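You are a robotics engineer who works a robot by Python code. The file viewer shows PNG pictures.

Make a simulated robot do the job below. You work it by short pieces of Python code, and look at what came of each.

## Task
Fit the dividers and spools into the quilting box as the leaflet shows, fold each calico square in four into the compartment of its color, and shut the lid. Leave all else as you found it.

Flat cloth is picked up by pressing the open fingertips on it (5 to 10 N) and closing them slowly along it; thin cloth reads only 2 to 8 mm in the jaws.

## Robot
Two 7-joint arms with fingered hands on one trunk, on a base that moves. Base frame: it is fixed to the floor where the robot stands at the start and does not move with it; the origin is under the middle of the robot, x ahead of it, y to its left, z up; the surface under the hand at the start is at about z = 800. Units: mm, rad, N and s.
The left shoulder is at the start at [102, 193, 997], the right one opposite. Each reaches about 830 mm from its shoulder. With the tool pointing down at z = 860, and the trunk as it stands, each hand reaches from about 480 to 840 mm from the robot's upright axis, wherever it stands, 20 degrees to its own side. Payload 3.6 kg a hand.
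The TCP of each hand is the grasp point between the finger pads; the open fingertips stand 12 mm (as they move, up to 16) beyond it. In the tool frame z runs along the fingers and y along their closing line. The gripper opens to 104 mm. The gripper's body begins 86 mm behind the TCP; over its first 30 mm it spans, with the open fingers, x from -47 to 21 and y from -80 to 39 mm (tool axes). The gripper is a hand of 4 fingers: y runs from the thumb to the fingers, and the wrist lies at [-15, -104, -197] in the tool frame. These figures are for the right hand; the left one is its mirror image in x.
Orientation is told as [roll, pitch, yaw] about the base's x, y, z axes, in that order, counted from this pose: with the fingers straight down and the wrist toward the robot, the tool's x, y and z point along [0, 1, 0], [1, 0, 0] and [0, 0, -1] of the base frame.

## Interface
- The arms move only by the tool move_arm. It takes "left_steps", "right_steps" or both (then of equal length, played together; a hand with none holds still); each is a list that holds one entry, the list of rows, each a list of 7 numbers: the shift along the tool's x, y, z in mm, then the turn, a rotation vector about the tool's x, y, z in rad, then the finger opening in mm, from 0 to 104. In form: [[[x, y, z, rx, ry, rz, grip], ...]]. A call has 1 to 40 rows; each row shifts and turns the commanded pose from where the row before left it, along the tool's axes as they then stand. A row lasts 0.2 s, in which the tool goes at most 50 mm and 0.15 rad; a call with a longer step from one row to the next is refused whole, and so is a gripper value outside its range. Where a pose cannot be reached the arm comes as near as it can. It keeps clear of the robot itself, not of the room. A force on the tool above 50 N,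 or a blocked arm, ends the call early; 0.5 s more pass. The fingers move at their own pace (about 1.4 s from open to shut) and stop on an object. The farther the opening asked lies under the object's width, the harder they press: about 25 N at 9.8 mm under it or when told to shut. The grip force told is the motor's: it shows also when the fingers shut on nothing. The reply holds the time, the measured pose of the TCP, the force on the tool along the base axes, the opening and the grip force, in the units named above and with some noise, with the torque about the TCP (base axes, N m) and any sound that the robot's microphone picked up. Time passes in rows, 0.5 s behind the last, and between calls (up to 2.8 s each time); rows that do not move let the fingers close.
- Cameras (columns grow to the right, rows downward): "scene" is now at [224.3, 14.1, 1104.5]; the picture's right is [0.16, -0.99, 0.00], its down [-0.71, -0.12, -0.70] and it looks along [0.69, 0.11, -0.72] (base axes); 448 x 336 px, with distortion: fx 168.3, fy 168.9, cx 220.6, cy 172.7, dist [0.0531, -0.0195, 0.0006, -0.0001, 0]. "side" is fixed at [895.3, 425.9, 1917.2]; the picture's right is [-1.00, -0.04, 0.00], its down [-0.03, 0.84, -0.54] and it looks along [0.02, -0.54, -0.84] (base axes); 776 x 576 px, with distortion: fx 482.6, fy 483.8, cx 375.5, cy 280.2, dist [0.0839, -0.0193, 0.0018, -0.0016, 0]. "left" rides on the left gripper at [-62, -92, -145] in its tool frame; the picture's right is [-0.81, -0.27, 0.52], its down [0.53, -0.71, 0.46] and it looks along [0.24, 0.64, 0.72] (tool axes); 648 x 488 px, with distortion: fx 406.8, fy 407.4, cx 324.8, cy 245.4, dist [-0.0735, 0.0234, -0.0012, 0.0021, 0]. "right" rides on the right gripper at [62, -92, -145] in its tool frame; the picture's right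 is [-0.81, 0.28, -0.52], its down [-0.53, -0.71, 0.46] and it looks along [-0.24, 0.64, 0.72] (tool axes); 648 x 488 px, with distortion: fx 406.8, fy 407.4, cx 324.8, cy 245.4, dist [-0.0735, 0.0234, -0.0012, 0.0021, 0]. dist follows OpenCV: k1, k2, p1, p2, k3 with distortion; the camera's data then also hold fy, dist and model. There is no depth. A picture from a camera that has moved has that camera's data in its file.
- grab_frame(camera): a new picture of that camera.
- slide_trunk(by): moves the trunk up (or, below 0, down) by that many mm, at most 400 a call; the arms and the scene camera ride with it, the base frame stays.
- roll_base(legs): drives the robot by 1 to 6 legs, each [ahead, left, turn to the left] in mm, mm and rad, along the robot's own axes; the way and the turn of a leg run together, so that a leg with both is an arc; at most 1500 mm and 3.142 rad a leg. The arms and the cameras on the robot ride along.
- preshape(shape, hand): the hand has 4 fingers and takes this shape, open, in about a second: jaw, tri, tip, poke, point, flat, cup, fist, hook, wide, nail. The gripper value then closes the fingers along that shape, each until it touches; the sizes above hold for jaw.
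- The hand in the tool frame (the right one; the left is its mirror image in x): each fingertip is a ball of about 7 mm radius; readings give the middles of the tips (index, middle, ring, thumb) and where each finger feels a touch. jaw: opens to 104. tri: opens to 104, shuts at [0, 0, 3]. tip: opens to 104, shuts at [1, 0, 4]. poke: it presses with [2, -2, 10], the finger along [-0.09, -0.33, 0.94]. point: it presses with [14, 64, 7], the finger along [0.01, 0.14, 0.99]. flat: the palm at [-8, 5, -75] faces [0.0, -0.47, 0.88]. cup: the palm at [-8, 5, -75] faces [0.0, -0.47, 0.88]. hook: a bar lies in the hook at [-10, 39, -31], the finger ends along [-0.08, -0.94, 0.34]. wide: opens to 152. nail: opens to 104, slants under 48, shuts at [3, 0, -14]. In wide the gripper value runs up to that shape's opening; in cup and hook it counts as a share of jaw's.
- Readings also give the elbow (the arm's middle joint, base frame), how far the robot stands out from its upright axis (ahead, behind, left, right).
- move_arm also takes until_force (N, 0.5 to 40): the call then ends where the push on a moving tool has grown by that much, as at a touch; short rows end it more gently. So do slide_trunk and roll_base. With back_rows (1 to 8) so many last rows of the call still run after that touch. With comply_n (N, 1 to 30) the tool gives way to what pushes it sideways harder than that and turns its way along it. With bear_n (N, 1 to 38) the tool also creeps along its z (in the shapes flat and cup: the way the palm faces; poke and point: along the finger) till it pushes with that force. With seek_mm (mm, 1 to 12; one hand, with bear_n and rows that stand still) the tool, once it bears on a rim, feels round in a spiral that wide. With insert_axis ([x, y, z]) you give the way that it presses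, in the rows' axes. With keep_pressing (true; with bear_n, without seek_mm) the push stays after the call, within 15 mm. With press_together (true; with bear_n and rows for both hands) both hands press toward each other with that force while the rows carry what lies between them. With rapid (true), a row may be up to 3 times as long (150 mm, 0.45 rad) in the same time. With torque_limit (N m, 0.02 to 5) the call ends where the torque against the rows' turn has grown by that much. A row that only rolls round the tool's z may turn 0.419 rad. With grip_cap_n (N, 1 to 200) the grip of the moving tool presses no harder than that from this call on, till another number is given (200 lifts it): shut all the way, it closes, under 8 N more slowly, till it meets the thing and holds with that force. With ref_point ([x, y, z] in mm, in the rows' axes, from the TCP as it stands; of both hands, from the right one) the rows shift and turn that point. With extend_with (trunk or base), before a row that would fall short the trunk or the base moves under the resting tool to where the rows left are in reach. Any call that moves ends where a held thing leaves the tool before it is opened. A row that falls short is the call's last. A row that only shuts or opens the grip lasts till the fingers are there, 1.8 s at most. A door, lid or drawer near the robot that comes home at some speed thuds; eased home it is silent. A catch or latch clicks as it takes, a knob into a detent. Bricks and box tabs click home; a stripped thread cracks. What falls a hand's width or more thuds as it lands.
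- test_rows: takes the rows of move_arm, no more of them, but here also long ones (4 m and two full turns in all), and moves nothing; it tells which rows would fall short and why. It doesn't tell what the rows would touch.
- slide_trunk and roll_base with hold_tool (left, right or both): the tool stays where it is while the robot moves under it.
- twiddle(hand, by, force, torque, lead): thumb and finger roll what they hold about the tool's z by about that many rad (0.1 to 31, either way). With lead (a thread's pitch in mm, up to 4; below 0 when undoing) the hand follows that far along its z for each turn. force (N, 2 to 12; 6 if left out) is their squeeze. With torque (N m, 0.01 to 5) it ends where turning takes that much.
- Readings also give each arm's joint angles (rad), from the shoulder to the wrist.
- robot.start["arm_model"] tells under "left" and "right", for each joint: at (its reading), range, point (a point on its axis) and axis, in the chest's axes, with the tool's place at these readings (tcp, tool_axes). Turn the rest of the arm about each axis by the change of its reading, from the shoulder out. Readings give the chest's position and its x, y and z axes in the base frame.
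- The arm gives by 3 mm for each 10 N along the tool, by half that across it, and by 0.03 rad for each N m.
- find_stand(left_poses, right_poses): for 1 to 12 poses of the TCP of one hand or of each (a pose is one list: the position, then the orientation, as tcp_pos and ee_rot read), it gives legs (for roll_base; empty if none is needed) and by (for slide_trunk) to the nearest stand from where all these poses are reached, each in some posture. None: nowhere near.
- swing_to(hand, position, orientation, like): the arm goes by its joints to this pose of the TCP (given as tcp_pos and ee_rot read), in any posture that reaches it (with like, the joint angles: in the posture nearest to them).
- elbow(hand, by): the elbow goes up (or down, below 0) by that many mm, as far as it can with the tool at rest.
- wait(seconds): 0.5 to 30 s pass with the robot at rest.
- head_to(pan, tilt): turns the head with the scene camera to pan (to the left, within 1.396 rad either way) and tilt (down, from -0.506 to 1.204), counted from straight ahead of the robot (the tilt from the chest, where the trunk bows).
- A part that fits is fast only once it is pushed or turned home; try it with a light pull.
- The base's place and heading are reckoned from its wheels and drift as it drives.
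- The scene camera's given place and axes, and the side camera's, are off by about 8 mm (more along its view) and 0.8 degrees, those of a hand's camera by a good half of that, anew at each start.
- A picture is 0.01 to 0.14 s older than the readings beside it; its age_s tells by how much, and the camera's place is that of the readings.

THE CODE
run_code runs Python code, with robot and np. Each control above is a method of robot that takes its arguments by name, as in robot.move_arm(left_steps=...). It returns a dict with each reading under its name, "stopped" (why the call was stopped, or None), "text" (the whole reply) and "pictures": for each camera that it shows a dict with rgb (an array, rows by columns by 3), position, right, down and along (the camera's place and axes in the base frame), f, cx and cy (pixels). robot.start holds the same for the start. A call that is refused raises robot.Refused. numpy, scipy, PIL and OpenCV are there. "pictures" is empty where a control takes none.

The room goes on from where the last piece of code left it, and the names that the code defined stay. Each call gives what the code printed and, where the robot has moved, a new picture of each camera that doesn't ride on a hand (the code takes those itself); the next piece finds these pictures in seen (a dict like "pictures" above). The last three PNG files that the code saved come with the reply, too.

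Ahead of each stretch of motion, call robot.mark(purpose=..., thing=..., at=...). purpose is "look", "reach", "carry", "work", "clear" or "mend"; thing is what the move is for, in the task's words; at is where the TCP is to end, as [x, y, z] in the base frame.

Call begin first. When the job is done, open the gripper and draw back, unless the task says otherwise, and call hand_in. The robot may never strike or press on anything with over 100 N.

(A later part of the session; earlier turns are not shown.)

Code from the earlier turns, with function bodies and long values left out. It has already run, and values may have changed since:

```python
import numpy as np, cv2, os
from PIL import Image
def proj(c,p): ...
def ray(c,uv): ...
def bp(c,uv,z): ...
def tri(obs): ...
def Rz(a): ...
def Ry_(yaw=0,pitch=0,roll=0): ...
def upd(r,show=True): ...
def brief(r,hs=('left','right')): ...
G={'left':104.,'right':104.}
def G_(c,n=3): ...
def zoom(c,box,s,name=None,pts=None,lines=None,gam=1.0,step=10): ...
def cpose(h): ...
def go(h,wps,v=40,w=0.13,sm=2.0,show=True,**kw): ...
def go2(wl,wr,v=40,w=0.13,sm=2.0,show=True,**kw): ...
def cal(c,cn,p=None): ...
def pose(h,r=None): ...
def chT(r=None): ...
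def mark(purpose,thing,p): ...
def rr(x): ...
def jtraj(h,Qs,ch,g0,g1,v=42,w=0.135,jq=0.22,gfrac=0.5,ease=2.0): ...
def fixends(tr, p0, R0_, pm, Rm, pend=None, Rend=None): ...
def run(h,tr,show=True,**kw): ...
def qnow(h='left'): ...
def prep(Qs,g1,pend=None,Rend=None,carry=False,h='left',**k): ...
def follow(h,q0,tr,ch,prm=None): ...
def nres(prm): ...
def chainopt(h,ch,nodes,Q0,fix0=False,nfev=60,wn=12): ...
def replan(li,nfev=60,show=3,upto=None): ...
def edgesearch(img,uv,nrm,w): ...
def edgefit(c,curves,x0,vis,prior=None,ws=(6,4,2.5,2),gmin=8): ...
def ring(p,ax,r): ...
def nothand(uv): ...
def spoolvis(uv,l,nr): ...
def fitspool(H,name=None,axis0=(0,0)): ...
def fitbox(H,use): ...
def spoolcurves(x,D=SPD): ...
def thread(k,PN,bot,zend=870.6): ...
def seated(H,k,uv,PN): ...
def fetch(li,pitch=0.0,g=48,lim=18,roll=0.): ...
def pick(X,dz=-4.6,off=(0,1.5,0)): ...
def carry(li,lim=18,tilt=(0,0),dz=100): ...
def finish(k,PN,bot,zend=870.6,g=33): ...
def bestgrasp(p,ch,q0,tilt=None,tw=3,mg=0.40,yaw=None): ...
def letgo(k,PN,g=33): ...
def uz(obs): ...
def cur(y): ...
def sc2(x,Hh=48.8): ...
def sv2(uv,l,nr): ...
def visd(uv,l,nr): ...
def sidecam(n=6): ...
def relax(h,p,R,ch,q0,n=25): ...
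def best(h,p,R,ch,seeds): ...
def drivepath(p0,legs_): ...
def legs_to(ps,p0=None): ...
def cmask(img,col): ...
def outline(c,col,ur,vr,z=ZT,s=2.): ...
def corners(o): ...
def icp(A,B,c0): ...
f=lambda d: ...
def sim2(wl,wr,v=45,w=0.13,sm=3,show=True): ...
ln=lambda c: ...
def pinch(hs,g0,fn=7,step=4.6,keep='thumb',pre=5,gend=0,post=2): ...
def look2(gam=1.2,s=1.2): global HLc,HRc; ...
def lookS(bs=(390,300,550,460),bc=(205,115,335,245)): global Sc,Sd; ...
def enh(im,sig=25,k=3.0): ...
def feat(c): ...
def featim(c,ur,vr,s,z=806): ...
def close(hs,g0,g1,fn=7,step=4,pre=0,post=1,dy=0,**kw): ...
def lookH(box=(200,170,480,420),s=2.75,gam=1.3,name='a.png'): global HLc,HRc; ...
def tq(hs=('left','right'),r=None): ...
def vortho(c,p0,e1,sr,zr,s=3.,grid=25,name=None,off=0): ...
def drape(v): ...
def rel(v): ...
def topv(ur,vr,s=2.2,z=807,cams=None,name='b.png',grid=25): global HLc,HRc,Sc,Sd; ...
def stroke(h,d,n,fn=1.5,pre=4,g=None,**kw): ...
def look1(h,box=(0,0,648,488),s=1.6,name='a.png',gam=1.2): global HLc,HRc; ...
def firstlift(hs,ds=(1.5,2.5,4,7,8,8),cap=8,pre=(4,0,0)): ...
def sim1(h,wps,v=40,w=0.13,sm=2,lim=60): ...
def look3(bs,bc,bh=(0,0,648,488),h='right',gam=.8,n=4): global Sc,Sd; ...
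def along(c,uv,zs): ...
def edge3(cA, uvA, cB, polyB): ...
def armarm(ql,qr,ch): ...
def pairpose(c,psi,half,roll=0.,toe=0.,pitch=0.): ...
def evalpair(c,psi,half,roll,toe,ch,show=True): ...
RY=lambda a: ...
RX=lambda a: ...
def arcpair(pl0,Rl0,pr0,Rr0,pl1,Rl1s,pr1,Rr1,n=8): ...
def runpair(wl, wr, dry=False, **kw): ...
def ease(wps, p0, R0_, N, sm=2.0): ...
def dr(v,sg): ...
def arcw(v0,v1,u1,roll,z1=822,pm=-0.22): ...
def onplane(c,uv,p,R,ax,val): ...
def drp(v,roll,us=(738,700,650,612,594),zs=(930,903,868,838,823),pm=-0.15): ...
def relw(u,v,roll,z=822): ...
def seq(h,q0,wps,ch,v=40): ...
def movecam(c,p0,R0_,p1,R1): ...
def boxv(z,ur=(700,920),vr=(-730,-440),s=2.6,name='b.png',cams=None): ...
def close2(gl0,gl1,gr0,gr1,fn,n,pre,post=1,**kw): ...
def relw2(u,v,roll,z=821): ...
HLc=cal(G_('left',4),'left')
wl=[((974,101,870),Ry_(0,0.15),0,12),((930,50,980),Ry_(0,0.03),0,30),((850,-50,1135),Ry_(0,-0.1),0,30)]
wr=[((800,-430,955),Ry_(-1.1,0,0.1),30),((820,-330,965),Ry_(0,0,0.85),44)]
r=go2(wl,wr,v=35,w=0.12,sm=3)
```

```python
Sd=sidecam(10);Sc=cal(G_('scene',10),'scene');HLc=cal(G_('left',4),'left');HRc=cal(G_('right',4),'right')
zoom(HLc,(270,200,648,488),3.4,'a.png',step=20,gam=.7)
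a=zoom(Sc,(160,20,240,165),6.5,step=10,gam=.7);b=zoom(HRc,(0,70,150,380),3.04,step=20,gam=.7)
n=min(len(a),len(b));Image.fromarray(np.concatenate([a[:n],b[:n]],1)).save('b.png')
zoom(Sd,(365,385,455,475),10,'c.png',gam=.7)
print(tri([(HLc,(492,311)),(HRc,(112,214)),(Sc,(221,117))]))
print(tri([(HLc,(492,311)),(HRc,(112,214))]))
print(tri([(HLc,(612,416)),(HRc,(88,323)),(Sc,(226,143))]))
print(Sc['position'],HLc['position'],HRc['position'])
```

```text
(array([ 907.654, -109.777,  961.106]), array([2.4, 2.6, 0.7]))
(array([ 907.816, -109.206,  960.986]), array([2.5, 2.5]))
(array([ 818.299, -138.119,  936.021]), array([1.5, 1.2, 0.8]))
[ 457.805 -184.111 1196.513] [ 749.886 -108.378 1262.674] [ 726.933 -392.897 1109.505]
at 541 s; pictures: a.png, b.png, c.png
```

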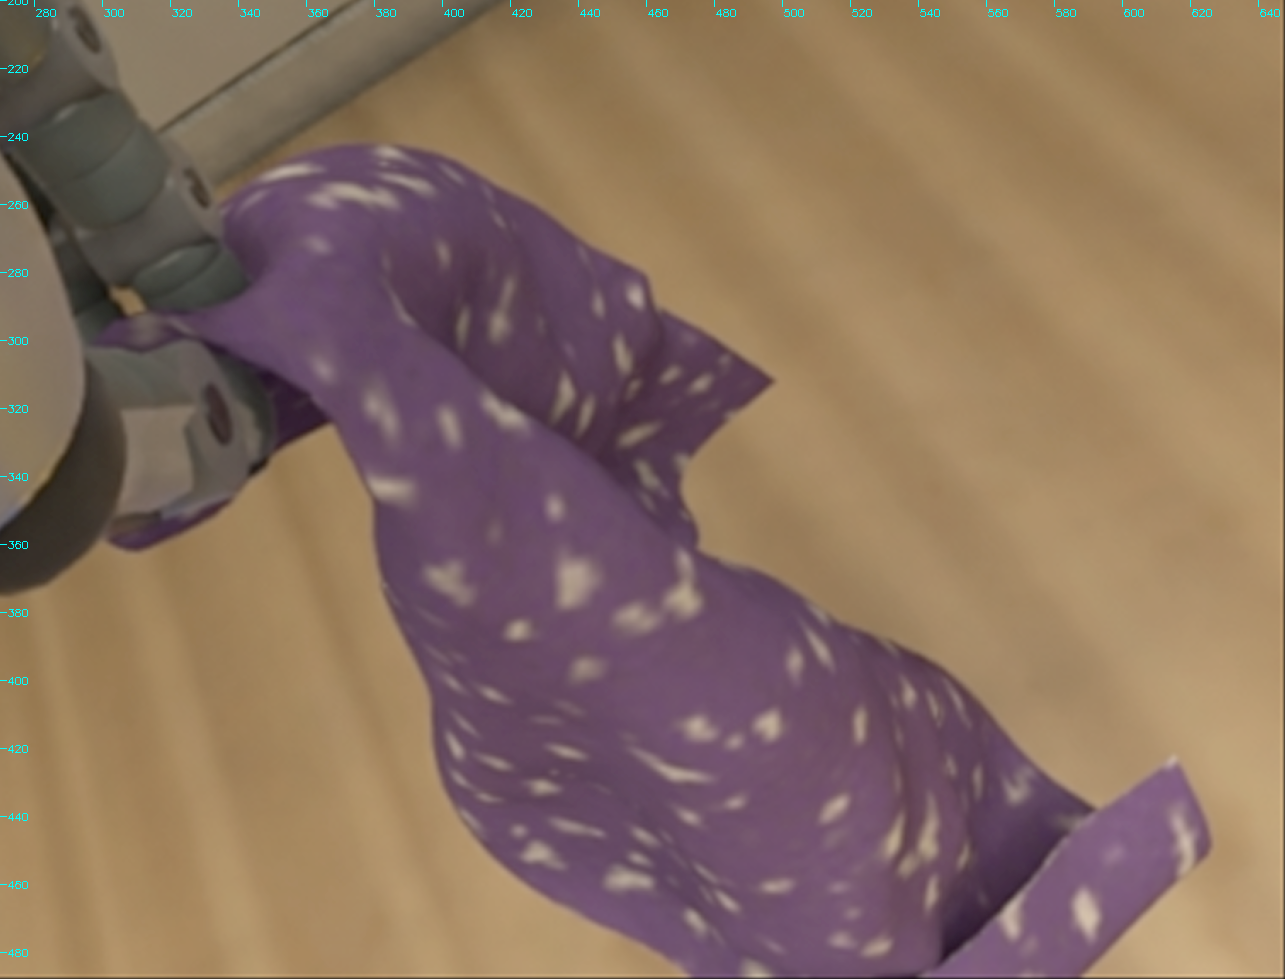

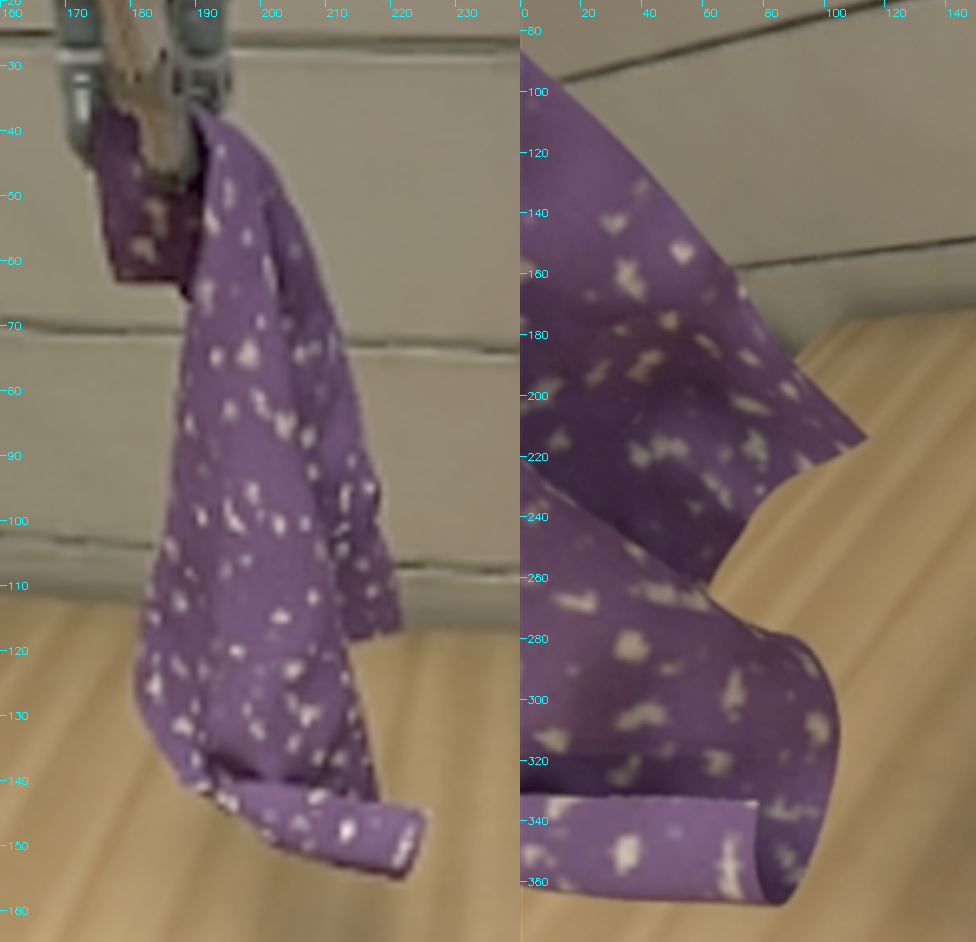

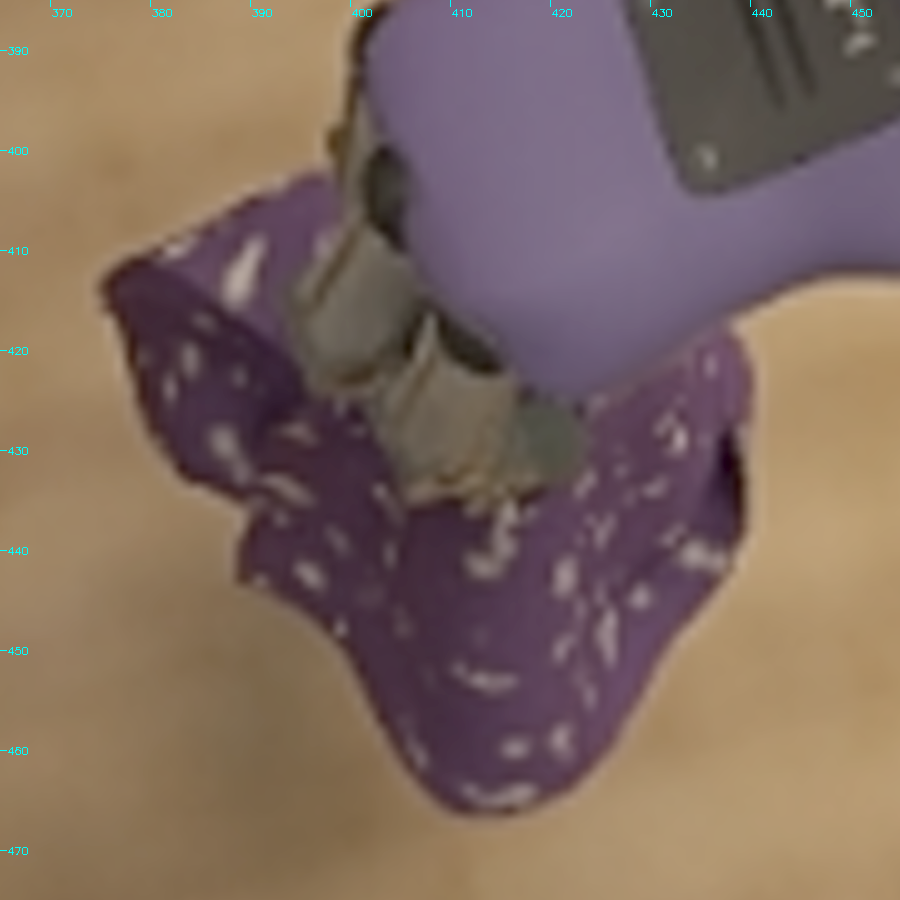

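```python
P4=np.array([907.7,-109.5,961]);
P3,res=tri([(HLc,(616,423)),(HRc,(77,333)),(Sc,(226,145))]);print('P3',P3,res)
print('P4',tri([(HLc,(497,312)),(HRc,(114,214)),(Sc,(222,117))]))
print('side of P4,P3,TCP',proj(Sd,[P4,P3,pose('left')[0]]))
print('tail',tri([(HLc,(310,361)),(Sc,(178,63))]))
print('tail2',tri([(HLc,(355,330)),(Sc,(187,63))]))
print('tail side',tri([(Sd,(389,443)),(Sc,(178,63))]))
print('top-left',[ (u,(Sc['position']+ray(Sc,(174,37))[0]*(u-Sc['position'][0])/ray(Sc,(174,37))[0][0]).round(0)) for u in (845,860)])
# the side-view corner (389,443): where would it be in the others
d=ray(Sd,(389,443))[0]
for z in (1100,1050,1000,960,920,890):
    p=Sd['position']+d*(z-Sd['position'][2])/d[2];print(z,p.round(0),'scene',proj(Sc,p).round(0),'L',proj(HLc,p).round(0),'R',proj(HRc,p).round(0))
d=ray(Sd,(412,466))[0]
for z in (1000,960,920,890):
    p=Sd['position']+d*(z-Sd['position'][2])/d[2];print('lobe',z,p.round(0),'scene',proj(Sc,p).round(0),'L',proj(HLc,p).round(0),'R',proj(HRc,p).round(0))
```

```text
P3 [ 811.034 -137.796  936.575] [1.3 1.1 1.3]
P4 (array([ 905.985, -112.939,  961.623]), array([1.3, 1.7, 0.8]))
side of P4,P3,TCP [[375.714 420.395]
 [418.083 399.551]
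 [415.593 413.944]]
tail (array([ 860.683,  -23.068, 1100.235]), array([2.8, 2.8]))
tail2 (array([ 863.164,  -46.831, 1099.611]), array([1.7, 1.7]))
tail side (array([ 900.031,  -20.223, 1092.788]), array([9.3, 9.3]))
top-left [(845, array([ 845.,  -33., 1144.])), (860, array([ 860.,  -27., 1142.]))]
1100 [ 904.  -27. 1100.] scene [[185.  58.]] L [[305. 291.]] R [[-91.  63.]]
1050 [ 900.  -40. 1050.] scene [[192.  83.]] L [[366. 320.]] R [[-27. 129.]]
1000 [ 896.  -52. 1000.] scene [[199. 104.]] L [[415. 344.]] R [[ 27. 185.]]
960 [893. -62. 960.] scene [[204. 119.]] L [[448. 360.]] R [[ 65. 225.]]
920 [890. -72. 920.] scene [[208. 132.]] L [[477. 373.]] R [[100. 261.]]
890 [887. -80. 890.] scene [[210. 141.]] L [[496. 382.]] R [[123. 285.]]
lobe 1000 [ 866.   -5. 1000.] scene [[178. 108.]] L [[372. 412.]] R [[-36. 211.]]
lobe 960 [861. -12. 960.] scene [[183. 123.]] L [[408. 426.]] R [[  3. 251.]]
lobe 920 [857. -20. 920.] scene [[188. 136.]] L [[438. 438.]] R [[ 38. 285.]]
lobe 890 [853. -26. 890.] scene [[191. 146.]] L [[458. 446.]] R [[ 62. 309.]]
at 541 s; pictures: none, as the robot has not moved
```

```python
a=zoom(HLc,(435,265,505,365),8,step=10,gam=.55);b=zoom(HRc,(30,140,130,273),6.02,step=10,gam=.55)
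n=min(len(a),len(b));Image.fromarray(np.concatenate([a[:n],b[:n]],1)).save('a.png')
def dens(pl,n=60):
    pl=np.array(pl,float);s=np.r_[0,np.cumsum(np.linalg.norm(np.diff(pl,axis=0),axis=1))];t=np.linspace(0,s[-1],n);return np.c_[np.interp(t,s,pl[:,0]),np.interp(t,s,pl[:,1])]
def match(c1,pts,c2,pl):
    D=dens(pl)
    for p in pts:
        rs=[tri([(c1,p),(c2,q)]) for q in D];i=int(np.argmin([x[1][0] for x in rs]));P=rs[i][0]
        print(p,'->',D[i].round(0),P.round(0),rs[i][1],'scene',proj(Sc,P).round(1),'side',proj(Sd,P).round(0))
print('edge2');match(HRc,[(114,214),(100,221),(85,229),(75,243),(62,262)],HLc,[(497,312),(470,337),(470,345),(476,361)])
print('edge1');match(HRc,[(114,214),(100,199),(88,186),(75,165)],HLc,[(497,312),(463,291),(458,280),(420,258)])
print('edge1 L-scene');match(HLc,[(480,301),(463,291),(458,280),(440,270)],Sc,[(222,117),(220,105),(218,97),(215,80),(210,62)])
```

```text
edge2
(114, 214) -> [492. 316.] [ 908. -108.  958.] [0.1 0.1] scene [[220.1 117.8]] side [[376. 422.]]
(100, 221) -> [473. 334.] [905. -88. 953.] [0. 0.] scene [[213.3 119.5]] side [[379. 432.]]
(85, 229) -> [472. 349.] [894. -81. 954.] [0.1 0.1] scene [[210.2 120.7]] side [[386. 434.]]
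(75, 243) -> [476. 361.] [883. -79. 952.] [2.4 2.4] scene [[208.7 123.5]] side [[392. 434.]]
(62, 262) -> [476. 361.] [874. -78. 951.] [11.3 11.3] scene [[207.6 125.4]] side [[396. 434.]]
edge1
(114, 214) -> [497. 312.] [ 906. -112.  961.] [1.4 1.4] scene [[221.5 117.3]] side [[376. 419.]]
(100, 199) -> [491. 309.] [ 904. -111.  977.] [0.1 0.1] scene [[220.8 112.3]] side [[377. 417.]]
(88, 186) -> [482. 303.] [ 905. -107.  989.] [0.1 0.1] scene [[219.5 107.7]] side [[377. 417.]]
(75, 165) -> [464. 291.] [ 911. -101. 1005.] [0.1 0.1] scene [[217.6 100.8]] side [[375. 418.]]
edge1 L-scene
(480, 301) -> [218.  98.] [ 889. -107. 1021.] [0.1 0.1] scene [[218.3  98.3]] side [[386. 409.]]
(463, 291) -> [215.  79.] [ 870. -103. 1071.] [0. 0.] scene [[214.6  78.6]] side [[397. 400.]]
(458, 280) -> [219.  99.] [ 922. -102. 1005.] [0.1 0.1] scene [[218.5  99.2]] side [[369. 419.]]
(440, 270) -> [214.  78.] [ 893.  -97. 1066.] [0. 0.] scene [[214.4  77.6]] side [[385. 407.]]
at 541 s; pictures: a.png
```

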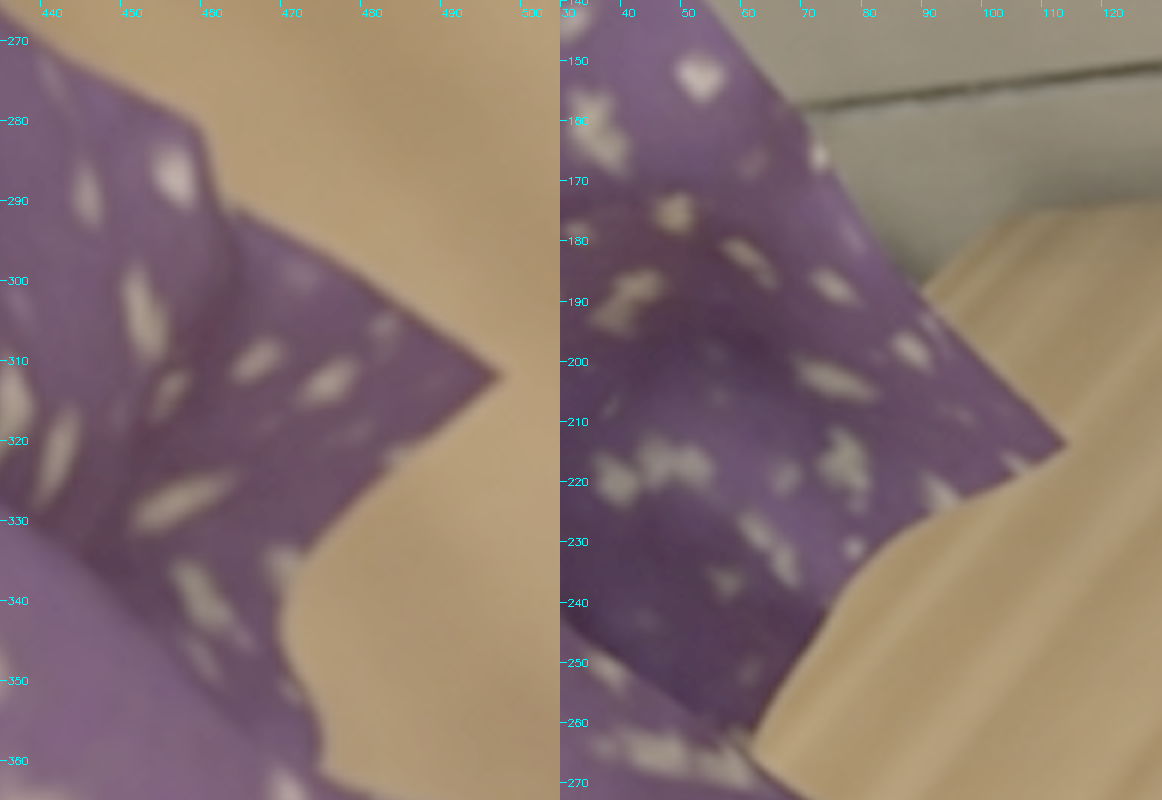

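```python
for roll in (1.0,1.1,1.2):
    Rg=Ry_(0,0,roll);pg=np.array([903,-94,976.]);z=Rg[:,2]
    print(roll);Q=sim1('right',[(pg-z*130+[-20,0,-10],Rg,38),(pg-z*50,Rg,38,20),(pg,Rg,38,12)],v=35,lim=80)
for px in [(209,100),(205,85),(212,120),(216,135)]:
    d=ray(Sc,px)[0];print(px,[(Sc['position']+d*(u-Sc['position'][0])/d[0]).round(0) for u in (830,860)])
```

```text
1.0
right 15 rows {'lid': (43, 2, 1), 'marg': 0.56} err 0.0 [ 2.25  0.47 -1.76  1.53 -2.04  0.37 -1.31] arm-arm 98 | every row is in reach
1.1
right 15 rows {'lid': (40, 2, 1), 'marg': 0.58} err 0.0 [ 2.16  0.5  -1.67  1.54 -2.13  0.32 -1.27] arm-arm 113 | every row is in reach
1.2
right 15 rows {'lid': (37, 2, 1), 'marg': 0.58} err 0.0 [ 2.04  0.51 -1.56  1.54 -2.19  0.28 -1.26] arm-arm 128 | every row is in reach
(209, 100) [array([ 830.,  -96., 1040.]), array([ 860.,  -89., 1027.])]
(205, 85) [array([ 830.,  -89., 1070.]), array([ 860.,  -82., 1060.])]
(212, 120) [array([ 830., -101.,  992.]), array([860., -94., 976.])]
(216, 135) [array([ 830., -110.,  951.]), array([ 860., -104.,  931.])]
at 541 s; pictures: scene, side
```

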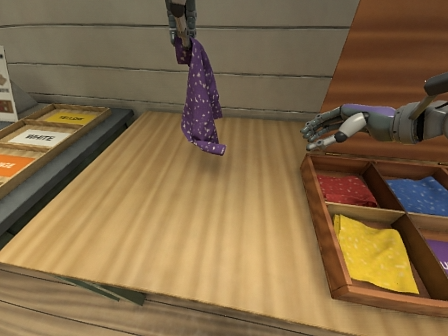

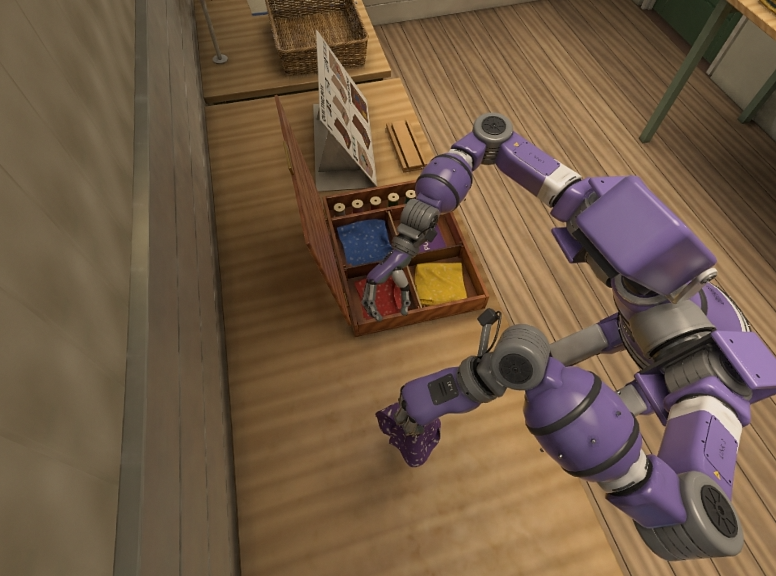

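```python
Rg=Ry_(0,0,1.1);pg=np.array([903,-94,976.]);z=Rg[:,2]
mark('reach','purple calico square',pg)
r=go('right',[(pg-z*130+[-20,0,-10],Rg,36),(pg-z*48,Rg,34,22)],v=35)
look2(gam=.8)
lookS((340,330,560,576),(130,20,330,220))
```

```text
t 543.6 stopped: None
  right [ 904.4 -135.2  997.7] [ 1.102  0.    -0.002] F [-0.3  0.2 -0.1] M [ 0.   -0.03 -0.01] w 34.7 gf 0.0 q [ 2.28  0.6  -1.78  1.59 -1.91  0.25 -1.4 ]
  | right joints allow a turn about the tool's z of: [1.745, -1.745]
  | stops so far: 1
at 544 s; pictures: scene, side, a.png, b.png
```

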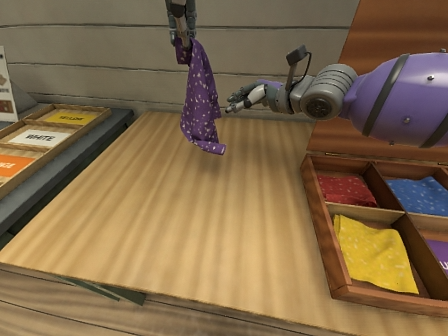

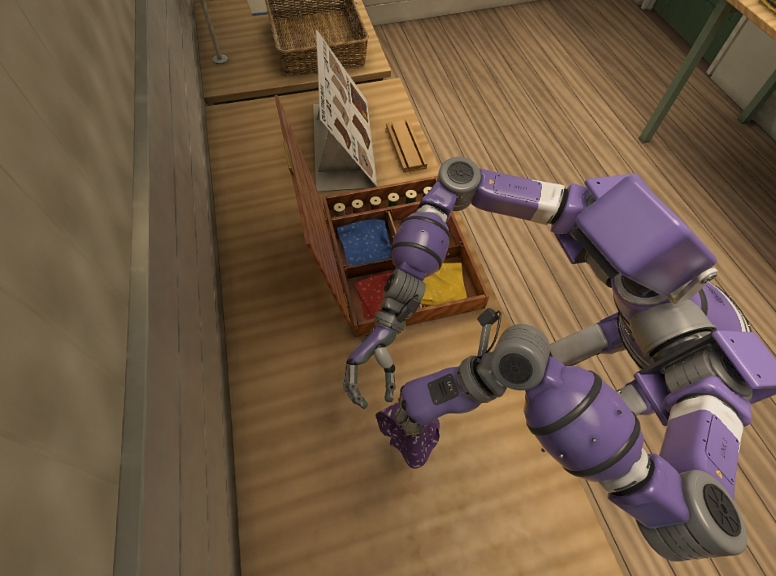

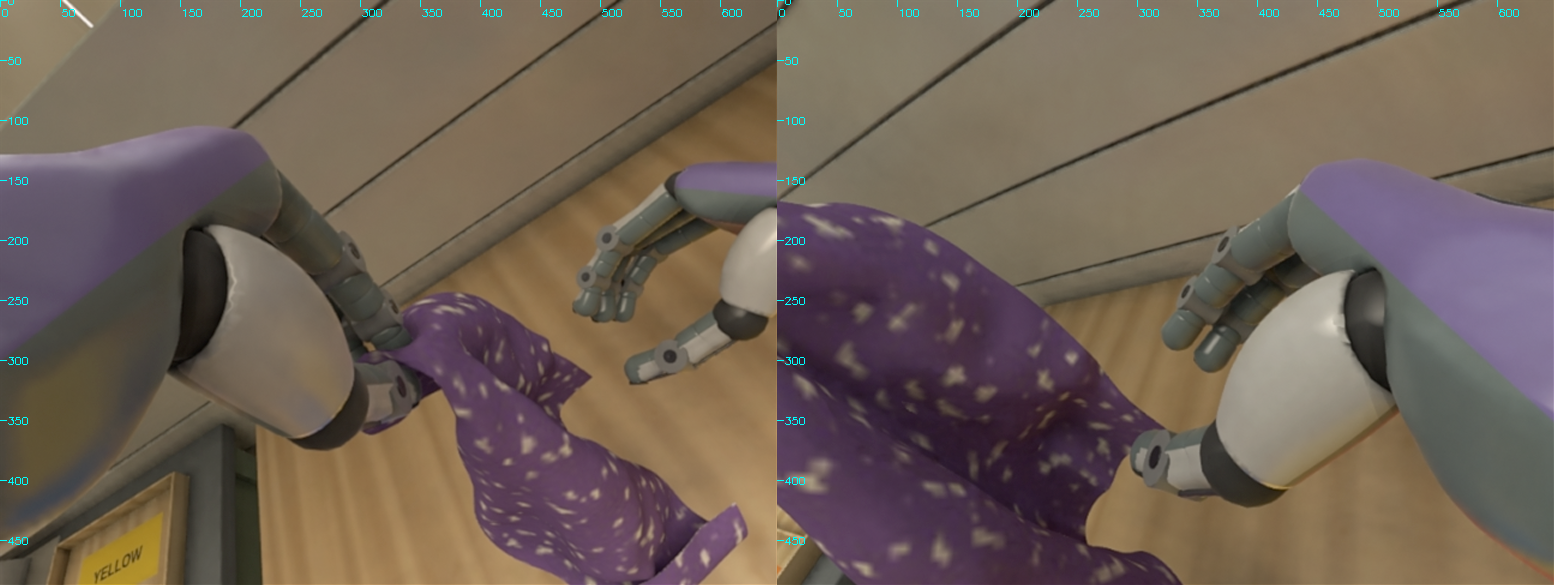

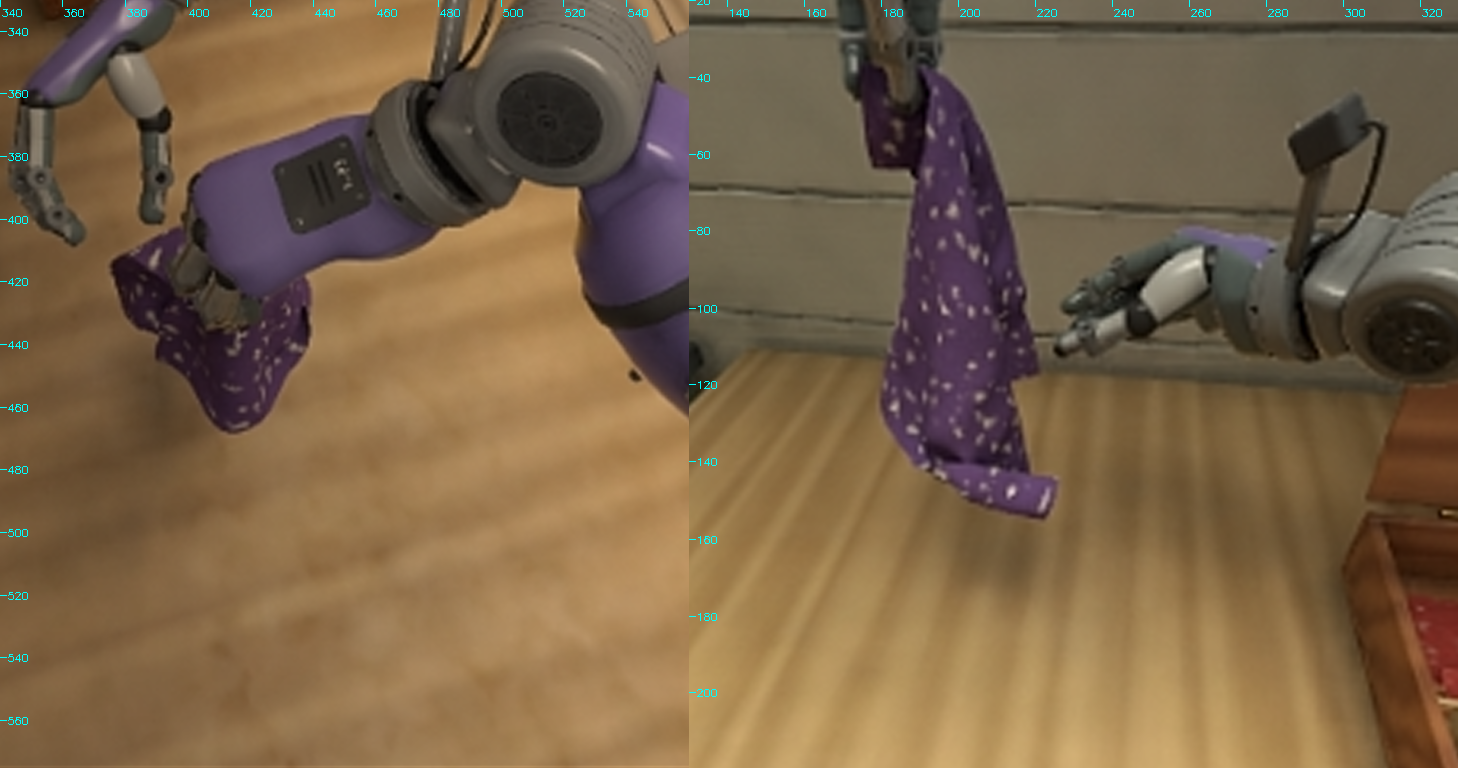

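```python
p,R=pose('right');tips=np.array(r['right_fingertips']);TP=p+tips@R.T
print(TP.round(0));print('L',proj(HLc,TP).round(0),'Sc',proj(Sc,TP).round(1),'Sd',proj(Sd,TP).round(0),'R',proj(HRc,TP).round(0))
a=zoom(HLc,(420,220,600,380),5,step=20,gam=.6,pts=proj(HLc,TP));b=zoom(HRc,(200,270,380,470),4.01,step=20,gam=.6,pts=np.r_[proj(HRc,TP),proj(HRc,[(906,-112,961),(905,-88,953),(905,-107,989)])])
n=min(len(a),len(b));Image.fromarray(np.concatenate([a[:n],b[:n]],1)).save('a.png')
```

```text
[[ 929. -130. 1002.]
 [ 928. -136.  987.]
 [ 930. -147.  972.]
 [ 880. -133.  996.]]
L [[489. 255.]
 [502. 261.]
 [519. 261.]
 [533. 308.]] Sc [[228.9 100. ]
 [230.9 105.6]
 [234.6 110.6]
 [227.7 110.2]] Sd [[362. 406.]
 [362. 406.]
 [361. 403.]
 [387. 400.]] R [[335. 274.]
 [360. 293.]
 [393. 306.]
 [317. 372.]]
at 544 s; pictures: a.png
```

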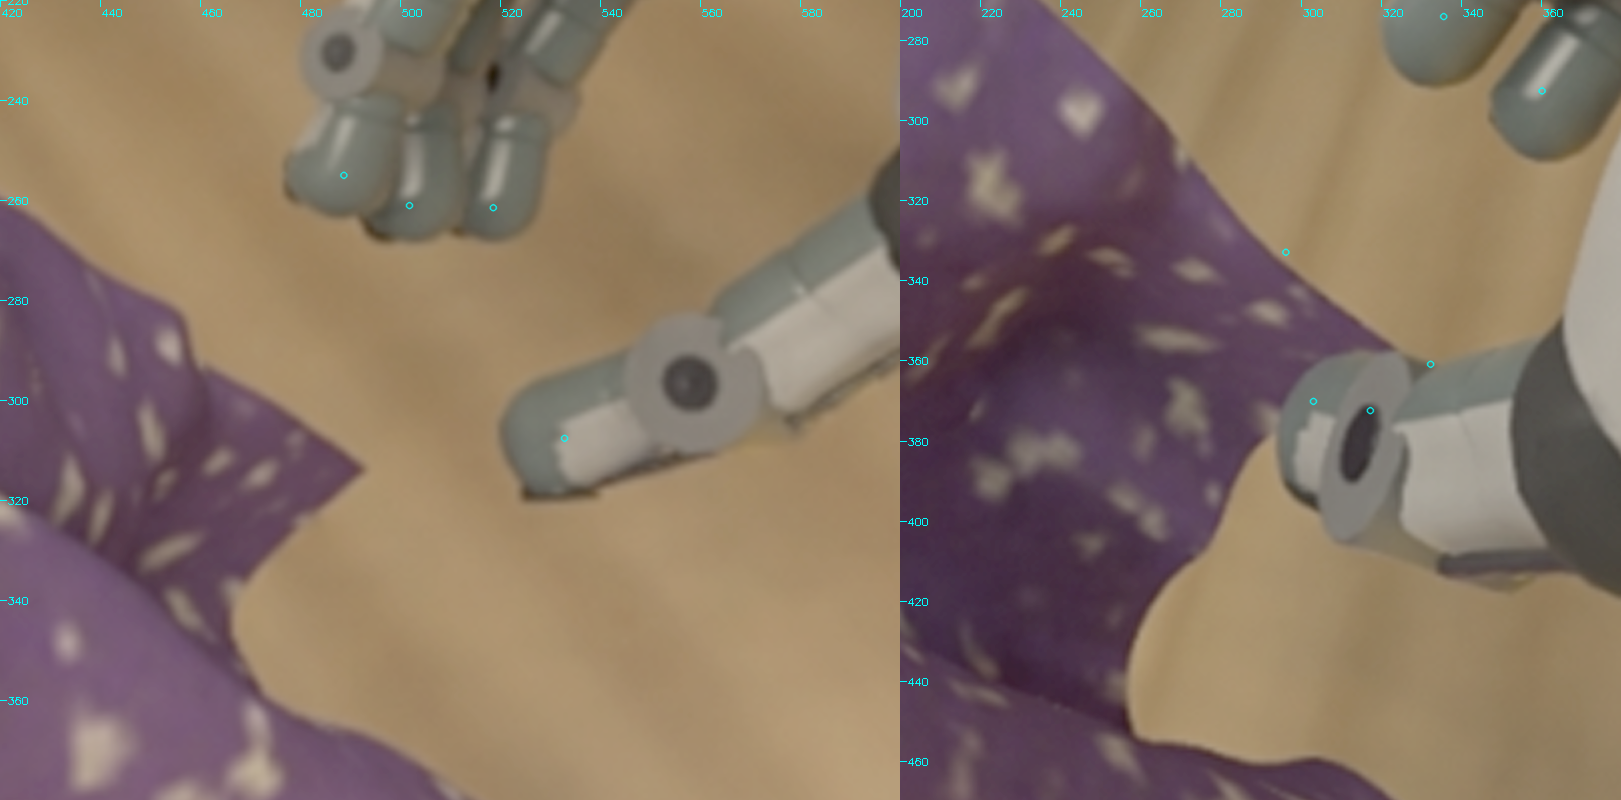

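```python
for a_,bs in [((479,308),[(299,343)]),((472,315),[(291,348)]),((463,312),[(273,338)]),((454,330),[(270,355),(271,372)]),((481,324),[(291,374)]),((453,289),[(245,298)]),((457,343),[(271,372),(260,397)]),((466,339),[(291,374),(278,393)])]:
    for b_ in bs:
        P,res=tri([(HLc,a_),(HRc,b_)]);print(a_,b_,P.round(0),res,'tool',(R.T@(P-p)).round(0))
print('tip',tri([(HLc,(493,313)),(Sc,(221.5,117.5))]))
print('edge2');match(HRc,[(293,378),(278,405),(258,438)],HLc,[(493,313),(468,338),(466,345),(472,359)])
```

```text
(479, 308) (299, 343) [ 906. -103.  981.] [1.1 1.1] tool [-1.  1. 36.]
(472, 315) (291, 348) [905. -96. 977.] [1.3 1.3] tool [-0.  1. 44.]
(463, 312) (273, 338) [905. -92. 989.] [1.5 1.5] tool [11.  0. 43.]
(454, 330) (270, 355) [904. -78. 973.] [1.3 1.3] tool [ 3. -0. 62.]
(454, 330) (271, 372) [901. -78. 969.] [5.8 5.8] tool [ 0. -3. 64.]
(481, 324) (291, 374) [895. -98. 974.] [3.5 3.5] tool [ -4. -10.  44.]
(453, 289) (245, 298) [ 907.  -96. 1019.] [1.3 1.3] tool [36.  2. 26.]
(457, 343) (271, 372) [899. -75. 963.] [1. 1.] tool [-3. -6. 69.]
(457, 343) (260, 397) [889. -76. 969.] [7.7 7.7] tool [  1. -16.  66.]
(466, 339) (291, 374) [903. -81. 955.] [1. 1.] tool [-14.  -2.  67.]
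(466, 339) (278, 393) [893. -83. 963.] [6.2 6.2] tool [ -7. -12.  63.]
tip (array([ 910.243, -110.658,  958.354]), array([0.9, 0.9]))
edge2
(293, 378) -> [466. 345.] [902. -79. 949.] [0.1 0.1] scene [[210.1 121.2]] side [[382. 437.]]
(278, 405) -> [472. 359.] [886. -78. 952.] [1.9 1.9] scene [[208.6 122.8]] side [[390. 435.]]
(258, 438) -> [472. 359.] [871. -81. 966.] [10.1 10.1] scene [[208.2 121.1]] side [[398. 430.]]
at 544 s; pictures: none, as the robot has not moved
```

```python
pc,Rc_=cpose('right');pg=pc+Rc_@np.array([-2,0,49.]);print(pg)
mark('reach','purple calico square',pg)
r=go('right',[(pc+Rc_@np.array([-2,0,30.]),None,32,14),(pg,None,28,8),(None,None,26),(pg+[0.01,0,0],None,0,0.0025)],grip_cap_n=9)
print(r['right_fingertips'])
look2(gam=.8)
```

```text
[903.    -94.016 973.764]
t 548.6 stopped: None
  right [904.3 -93.6 974.8] [ 1.103  0.    -0.003] F [ 1.2 -0.5  0.6] M [ 0.01 -0.02  0.02] w 0.0 gf 9.4 q [ 2.14  0.49 -1.66  1.54 -2.14  0.33 -1.26]
  | right joints allow a turn about the tool's z of: [1.745, -1.571]
  | stops so far: 1
[[6.8, 3.6, 4.2], [-10.7, 2.2, 3.5], [-28.5, 0.0, 1.0], [-0.2, -7.7, 3.6]]
at 549 s; pictures: scene, side, a.png
```

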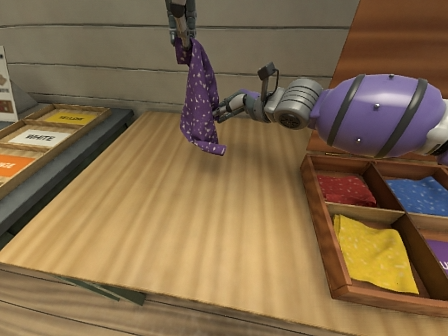

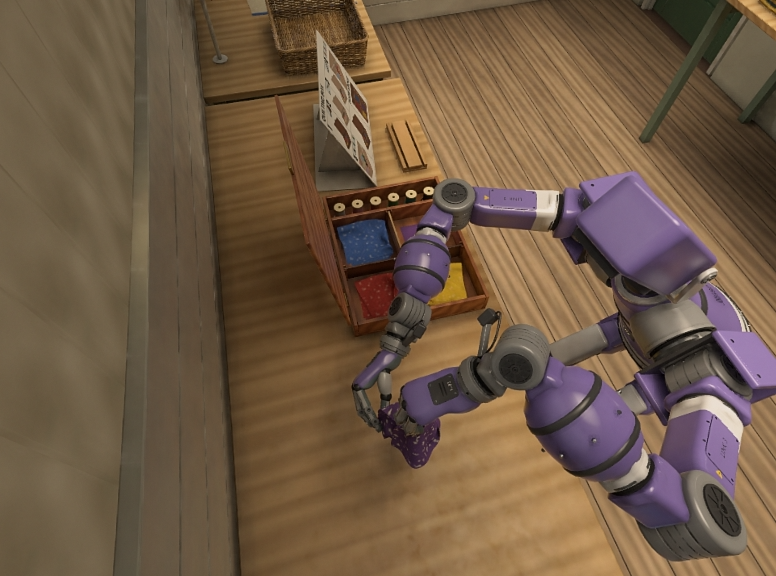

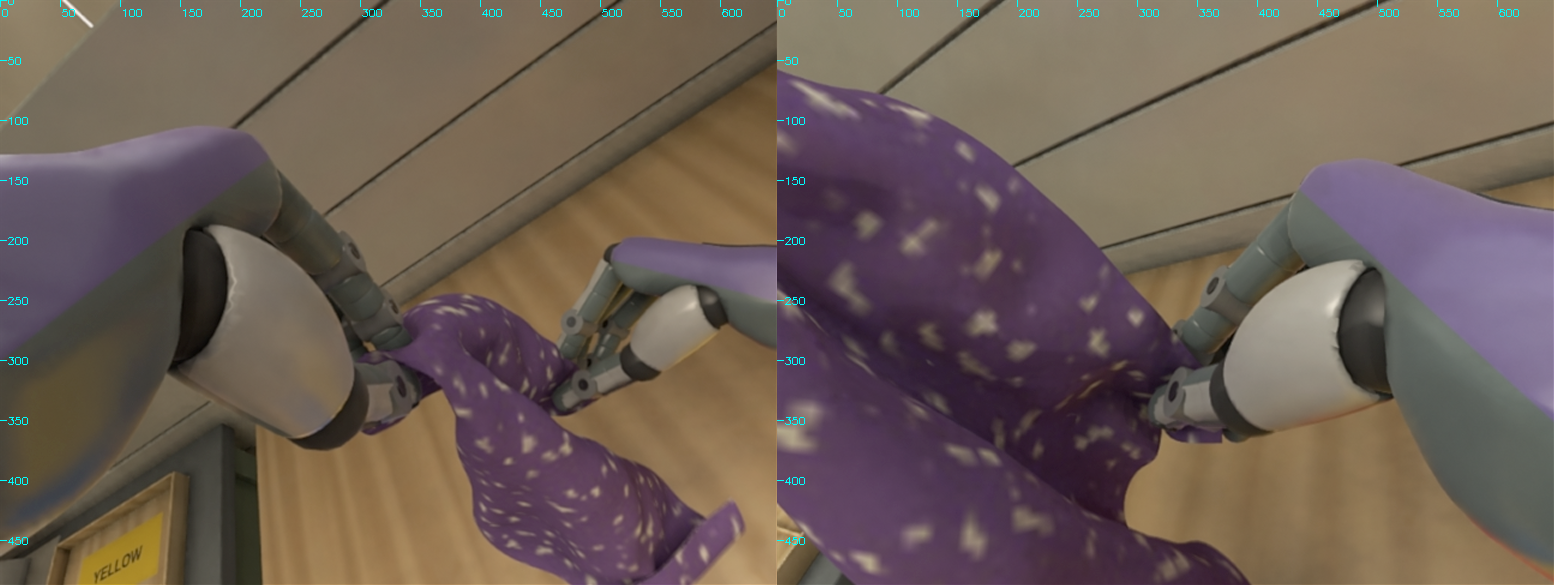

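```python
pl0,Rl0=cpose('left');pr0,Rr0=cpose('right')
for uu,zz in ((780,1075),(740,1070)):
    wl,wr=arcpair(pl0,Rl0,pr0,Rr0,np.array([uu,-100,zz*1.]),[Ry_(0,0,-0.2)],np.array([uu,-286,zz*1.]),Ry_(0,0,0.2))
    tl,tr=ease(wl,pl0,Rl0,16),ease(wr,pr0,Rr0,16)
    o=runpair(tl,tr,dry=True)
    print([round(np.linalg.norm(a[0]-b[0])) for a,b in zip(tl,tr)])
```

```text
left 16 {'marg': 0.35} err 0.0 [ 2.49  0.8  -1.36  1.96  1.42 -1.48  1.24] max step 7.5 0.016
right 16 {'marg': 0.31} err 0.0 [ 2.63  0.81 -1.54  1.96 -1.66  1.39 -1.86] max step 19.5 0.064
arm-arm (66, 7, 7) ['every row is in reach']
[174, 172, 170, 168, 167, 166, 166, 166, 167, 169, 172, 174, 178, 182, 185, 186]
left 16 {'marg': 0.35} err 0.0 [ 2.5   0.85 -1.34  2.11  1.45 -1.51  1.34] max step 9.8 0.016
right 16 {'marg': 0.31} err 0.0 [ 2.62  0.86 -1.48  2.12 -1.66  1.44 -1.77] max step 20.7 0.064
arm-arm (66, 7, 7) ['every row is in reach']
[174, 172, 170, 168, 167, 166, 166, 166, 167, 169, 172, 174, 178, 182, 185, 186]
at 549 s; pictures: scene, side
```

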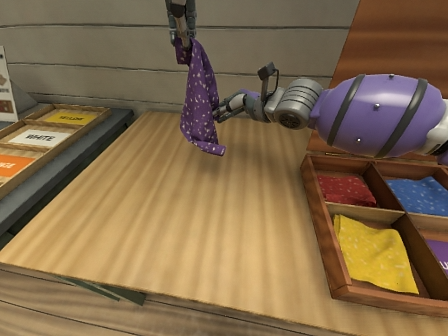

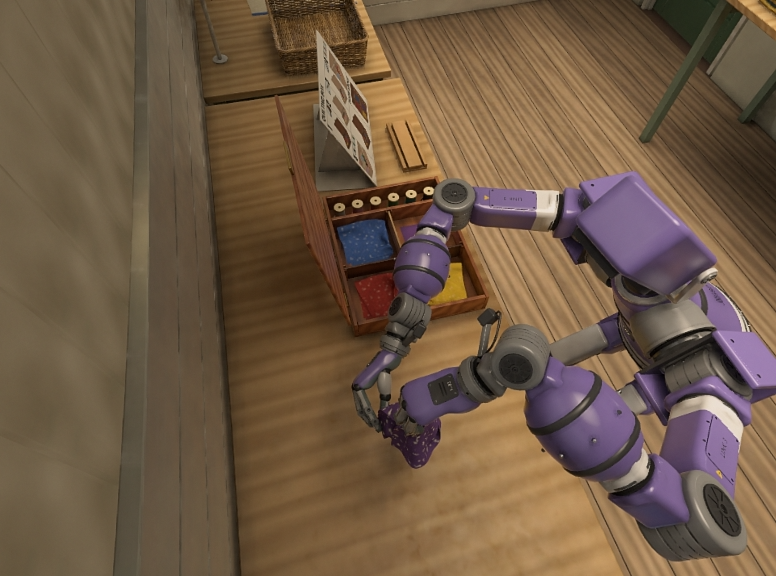

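```python
wl,wr=arcpair(pl0,Rl0,pr0,Rr0,np.array([760,-100,1075.]),[Ry_(0,0,-0.2)],np.array([760,-288,1075.]),Ry_(0,0,0.2))
tl,tr=ease(wl,pl0,Rl0,14),ease(wr,pr0,Rr0,14)
mark('work','purple calico square',(760,-194,1075))
r=runpair(tl,tr)
look2(gam=.8)
lookS((380,300,560,480),(170,40,350,240))
```

```text
left 14 {'marg': 0.35} err 0.0 [ 2.5   0.82 -1.35  2.03  1.44 -1.5   1.29] max step 9.9 0.019
right 14 {'marg': 0.3} err 0.1 [ 2.63  0.84 -1.51  2.04 -1.65  1.41 -1.82] max step 23.4 0.075
arm-arm (68, 7, 7) ['every row is in reach']
t 552.2 stopped: None
  left [ 764.2 -102.6 1077.6] [-0.198  0.003 -0.   ] F [ 0.5  0.7 -0.6] M [ 0.    0.   -0.01] w 4.7 gf 8.9 q [ 2.55  0.82 -1.41  2.02  1.46 -1.46  1.29]
  right [ 760.6 -285.9 1076.8] [0.203 0.    0.001] F [-0.4 -0.1  0.1] M [0.   0.01 0.01] w 0.0 gf 8.8 q [ 2.63  0.83 -1.51  2.03 -1.65  1.42 -1.82]
  | left joints allow a turn about the tool's z of: [2.793, -2.443]
  | right joints allow a turn about the tool's z of: [2.618, -0.873]
  | stops so far: 1
at 554 s; pictures: scene, side, a.png, b.png
```

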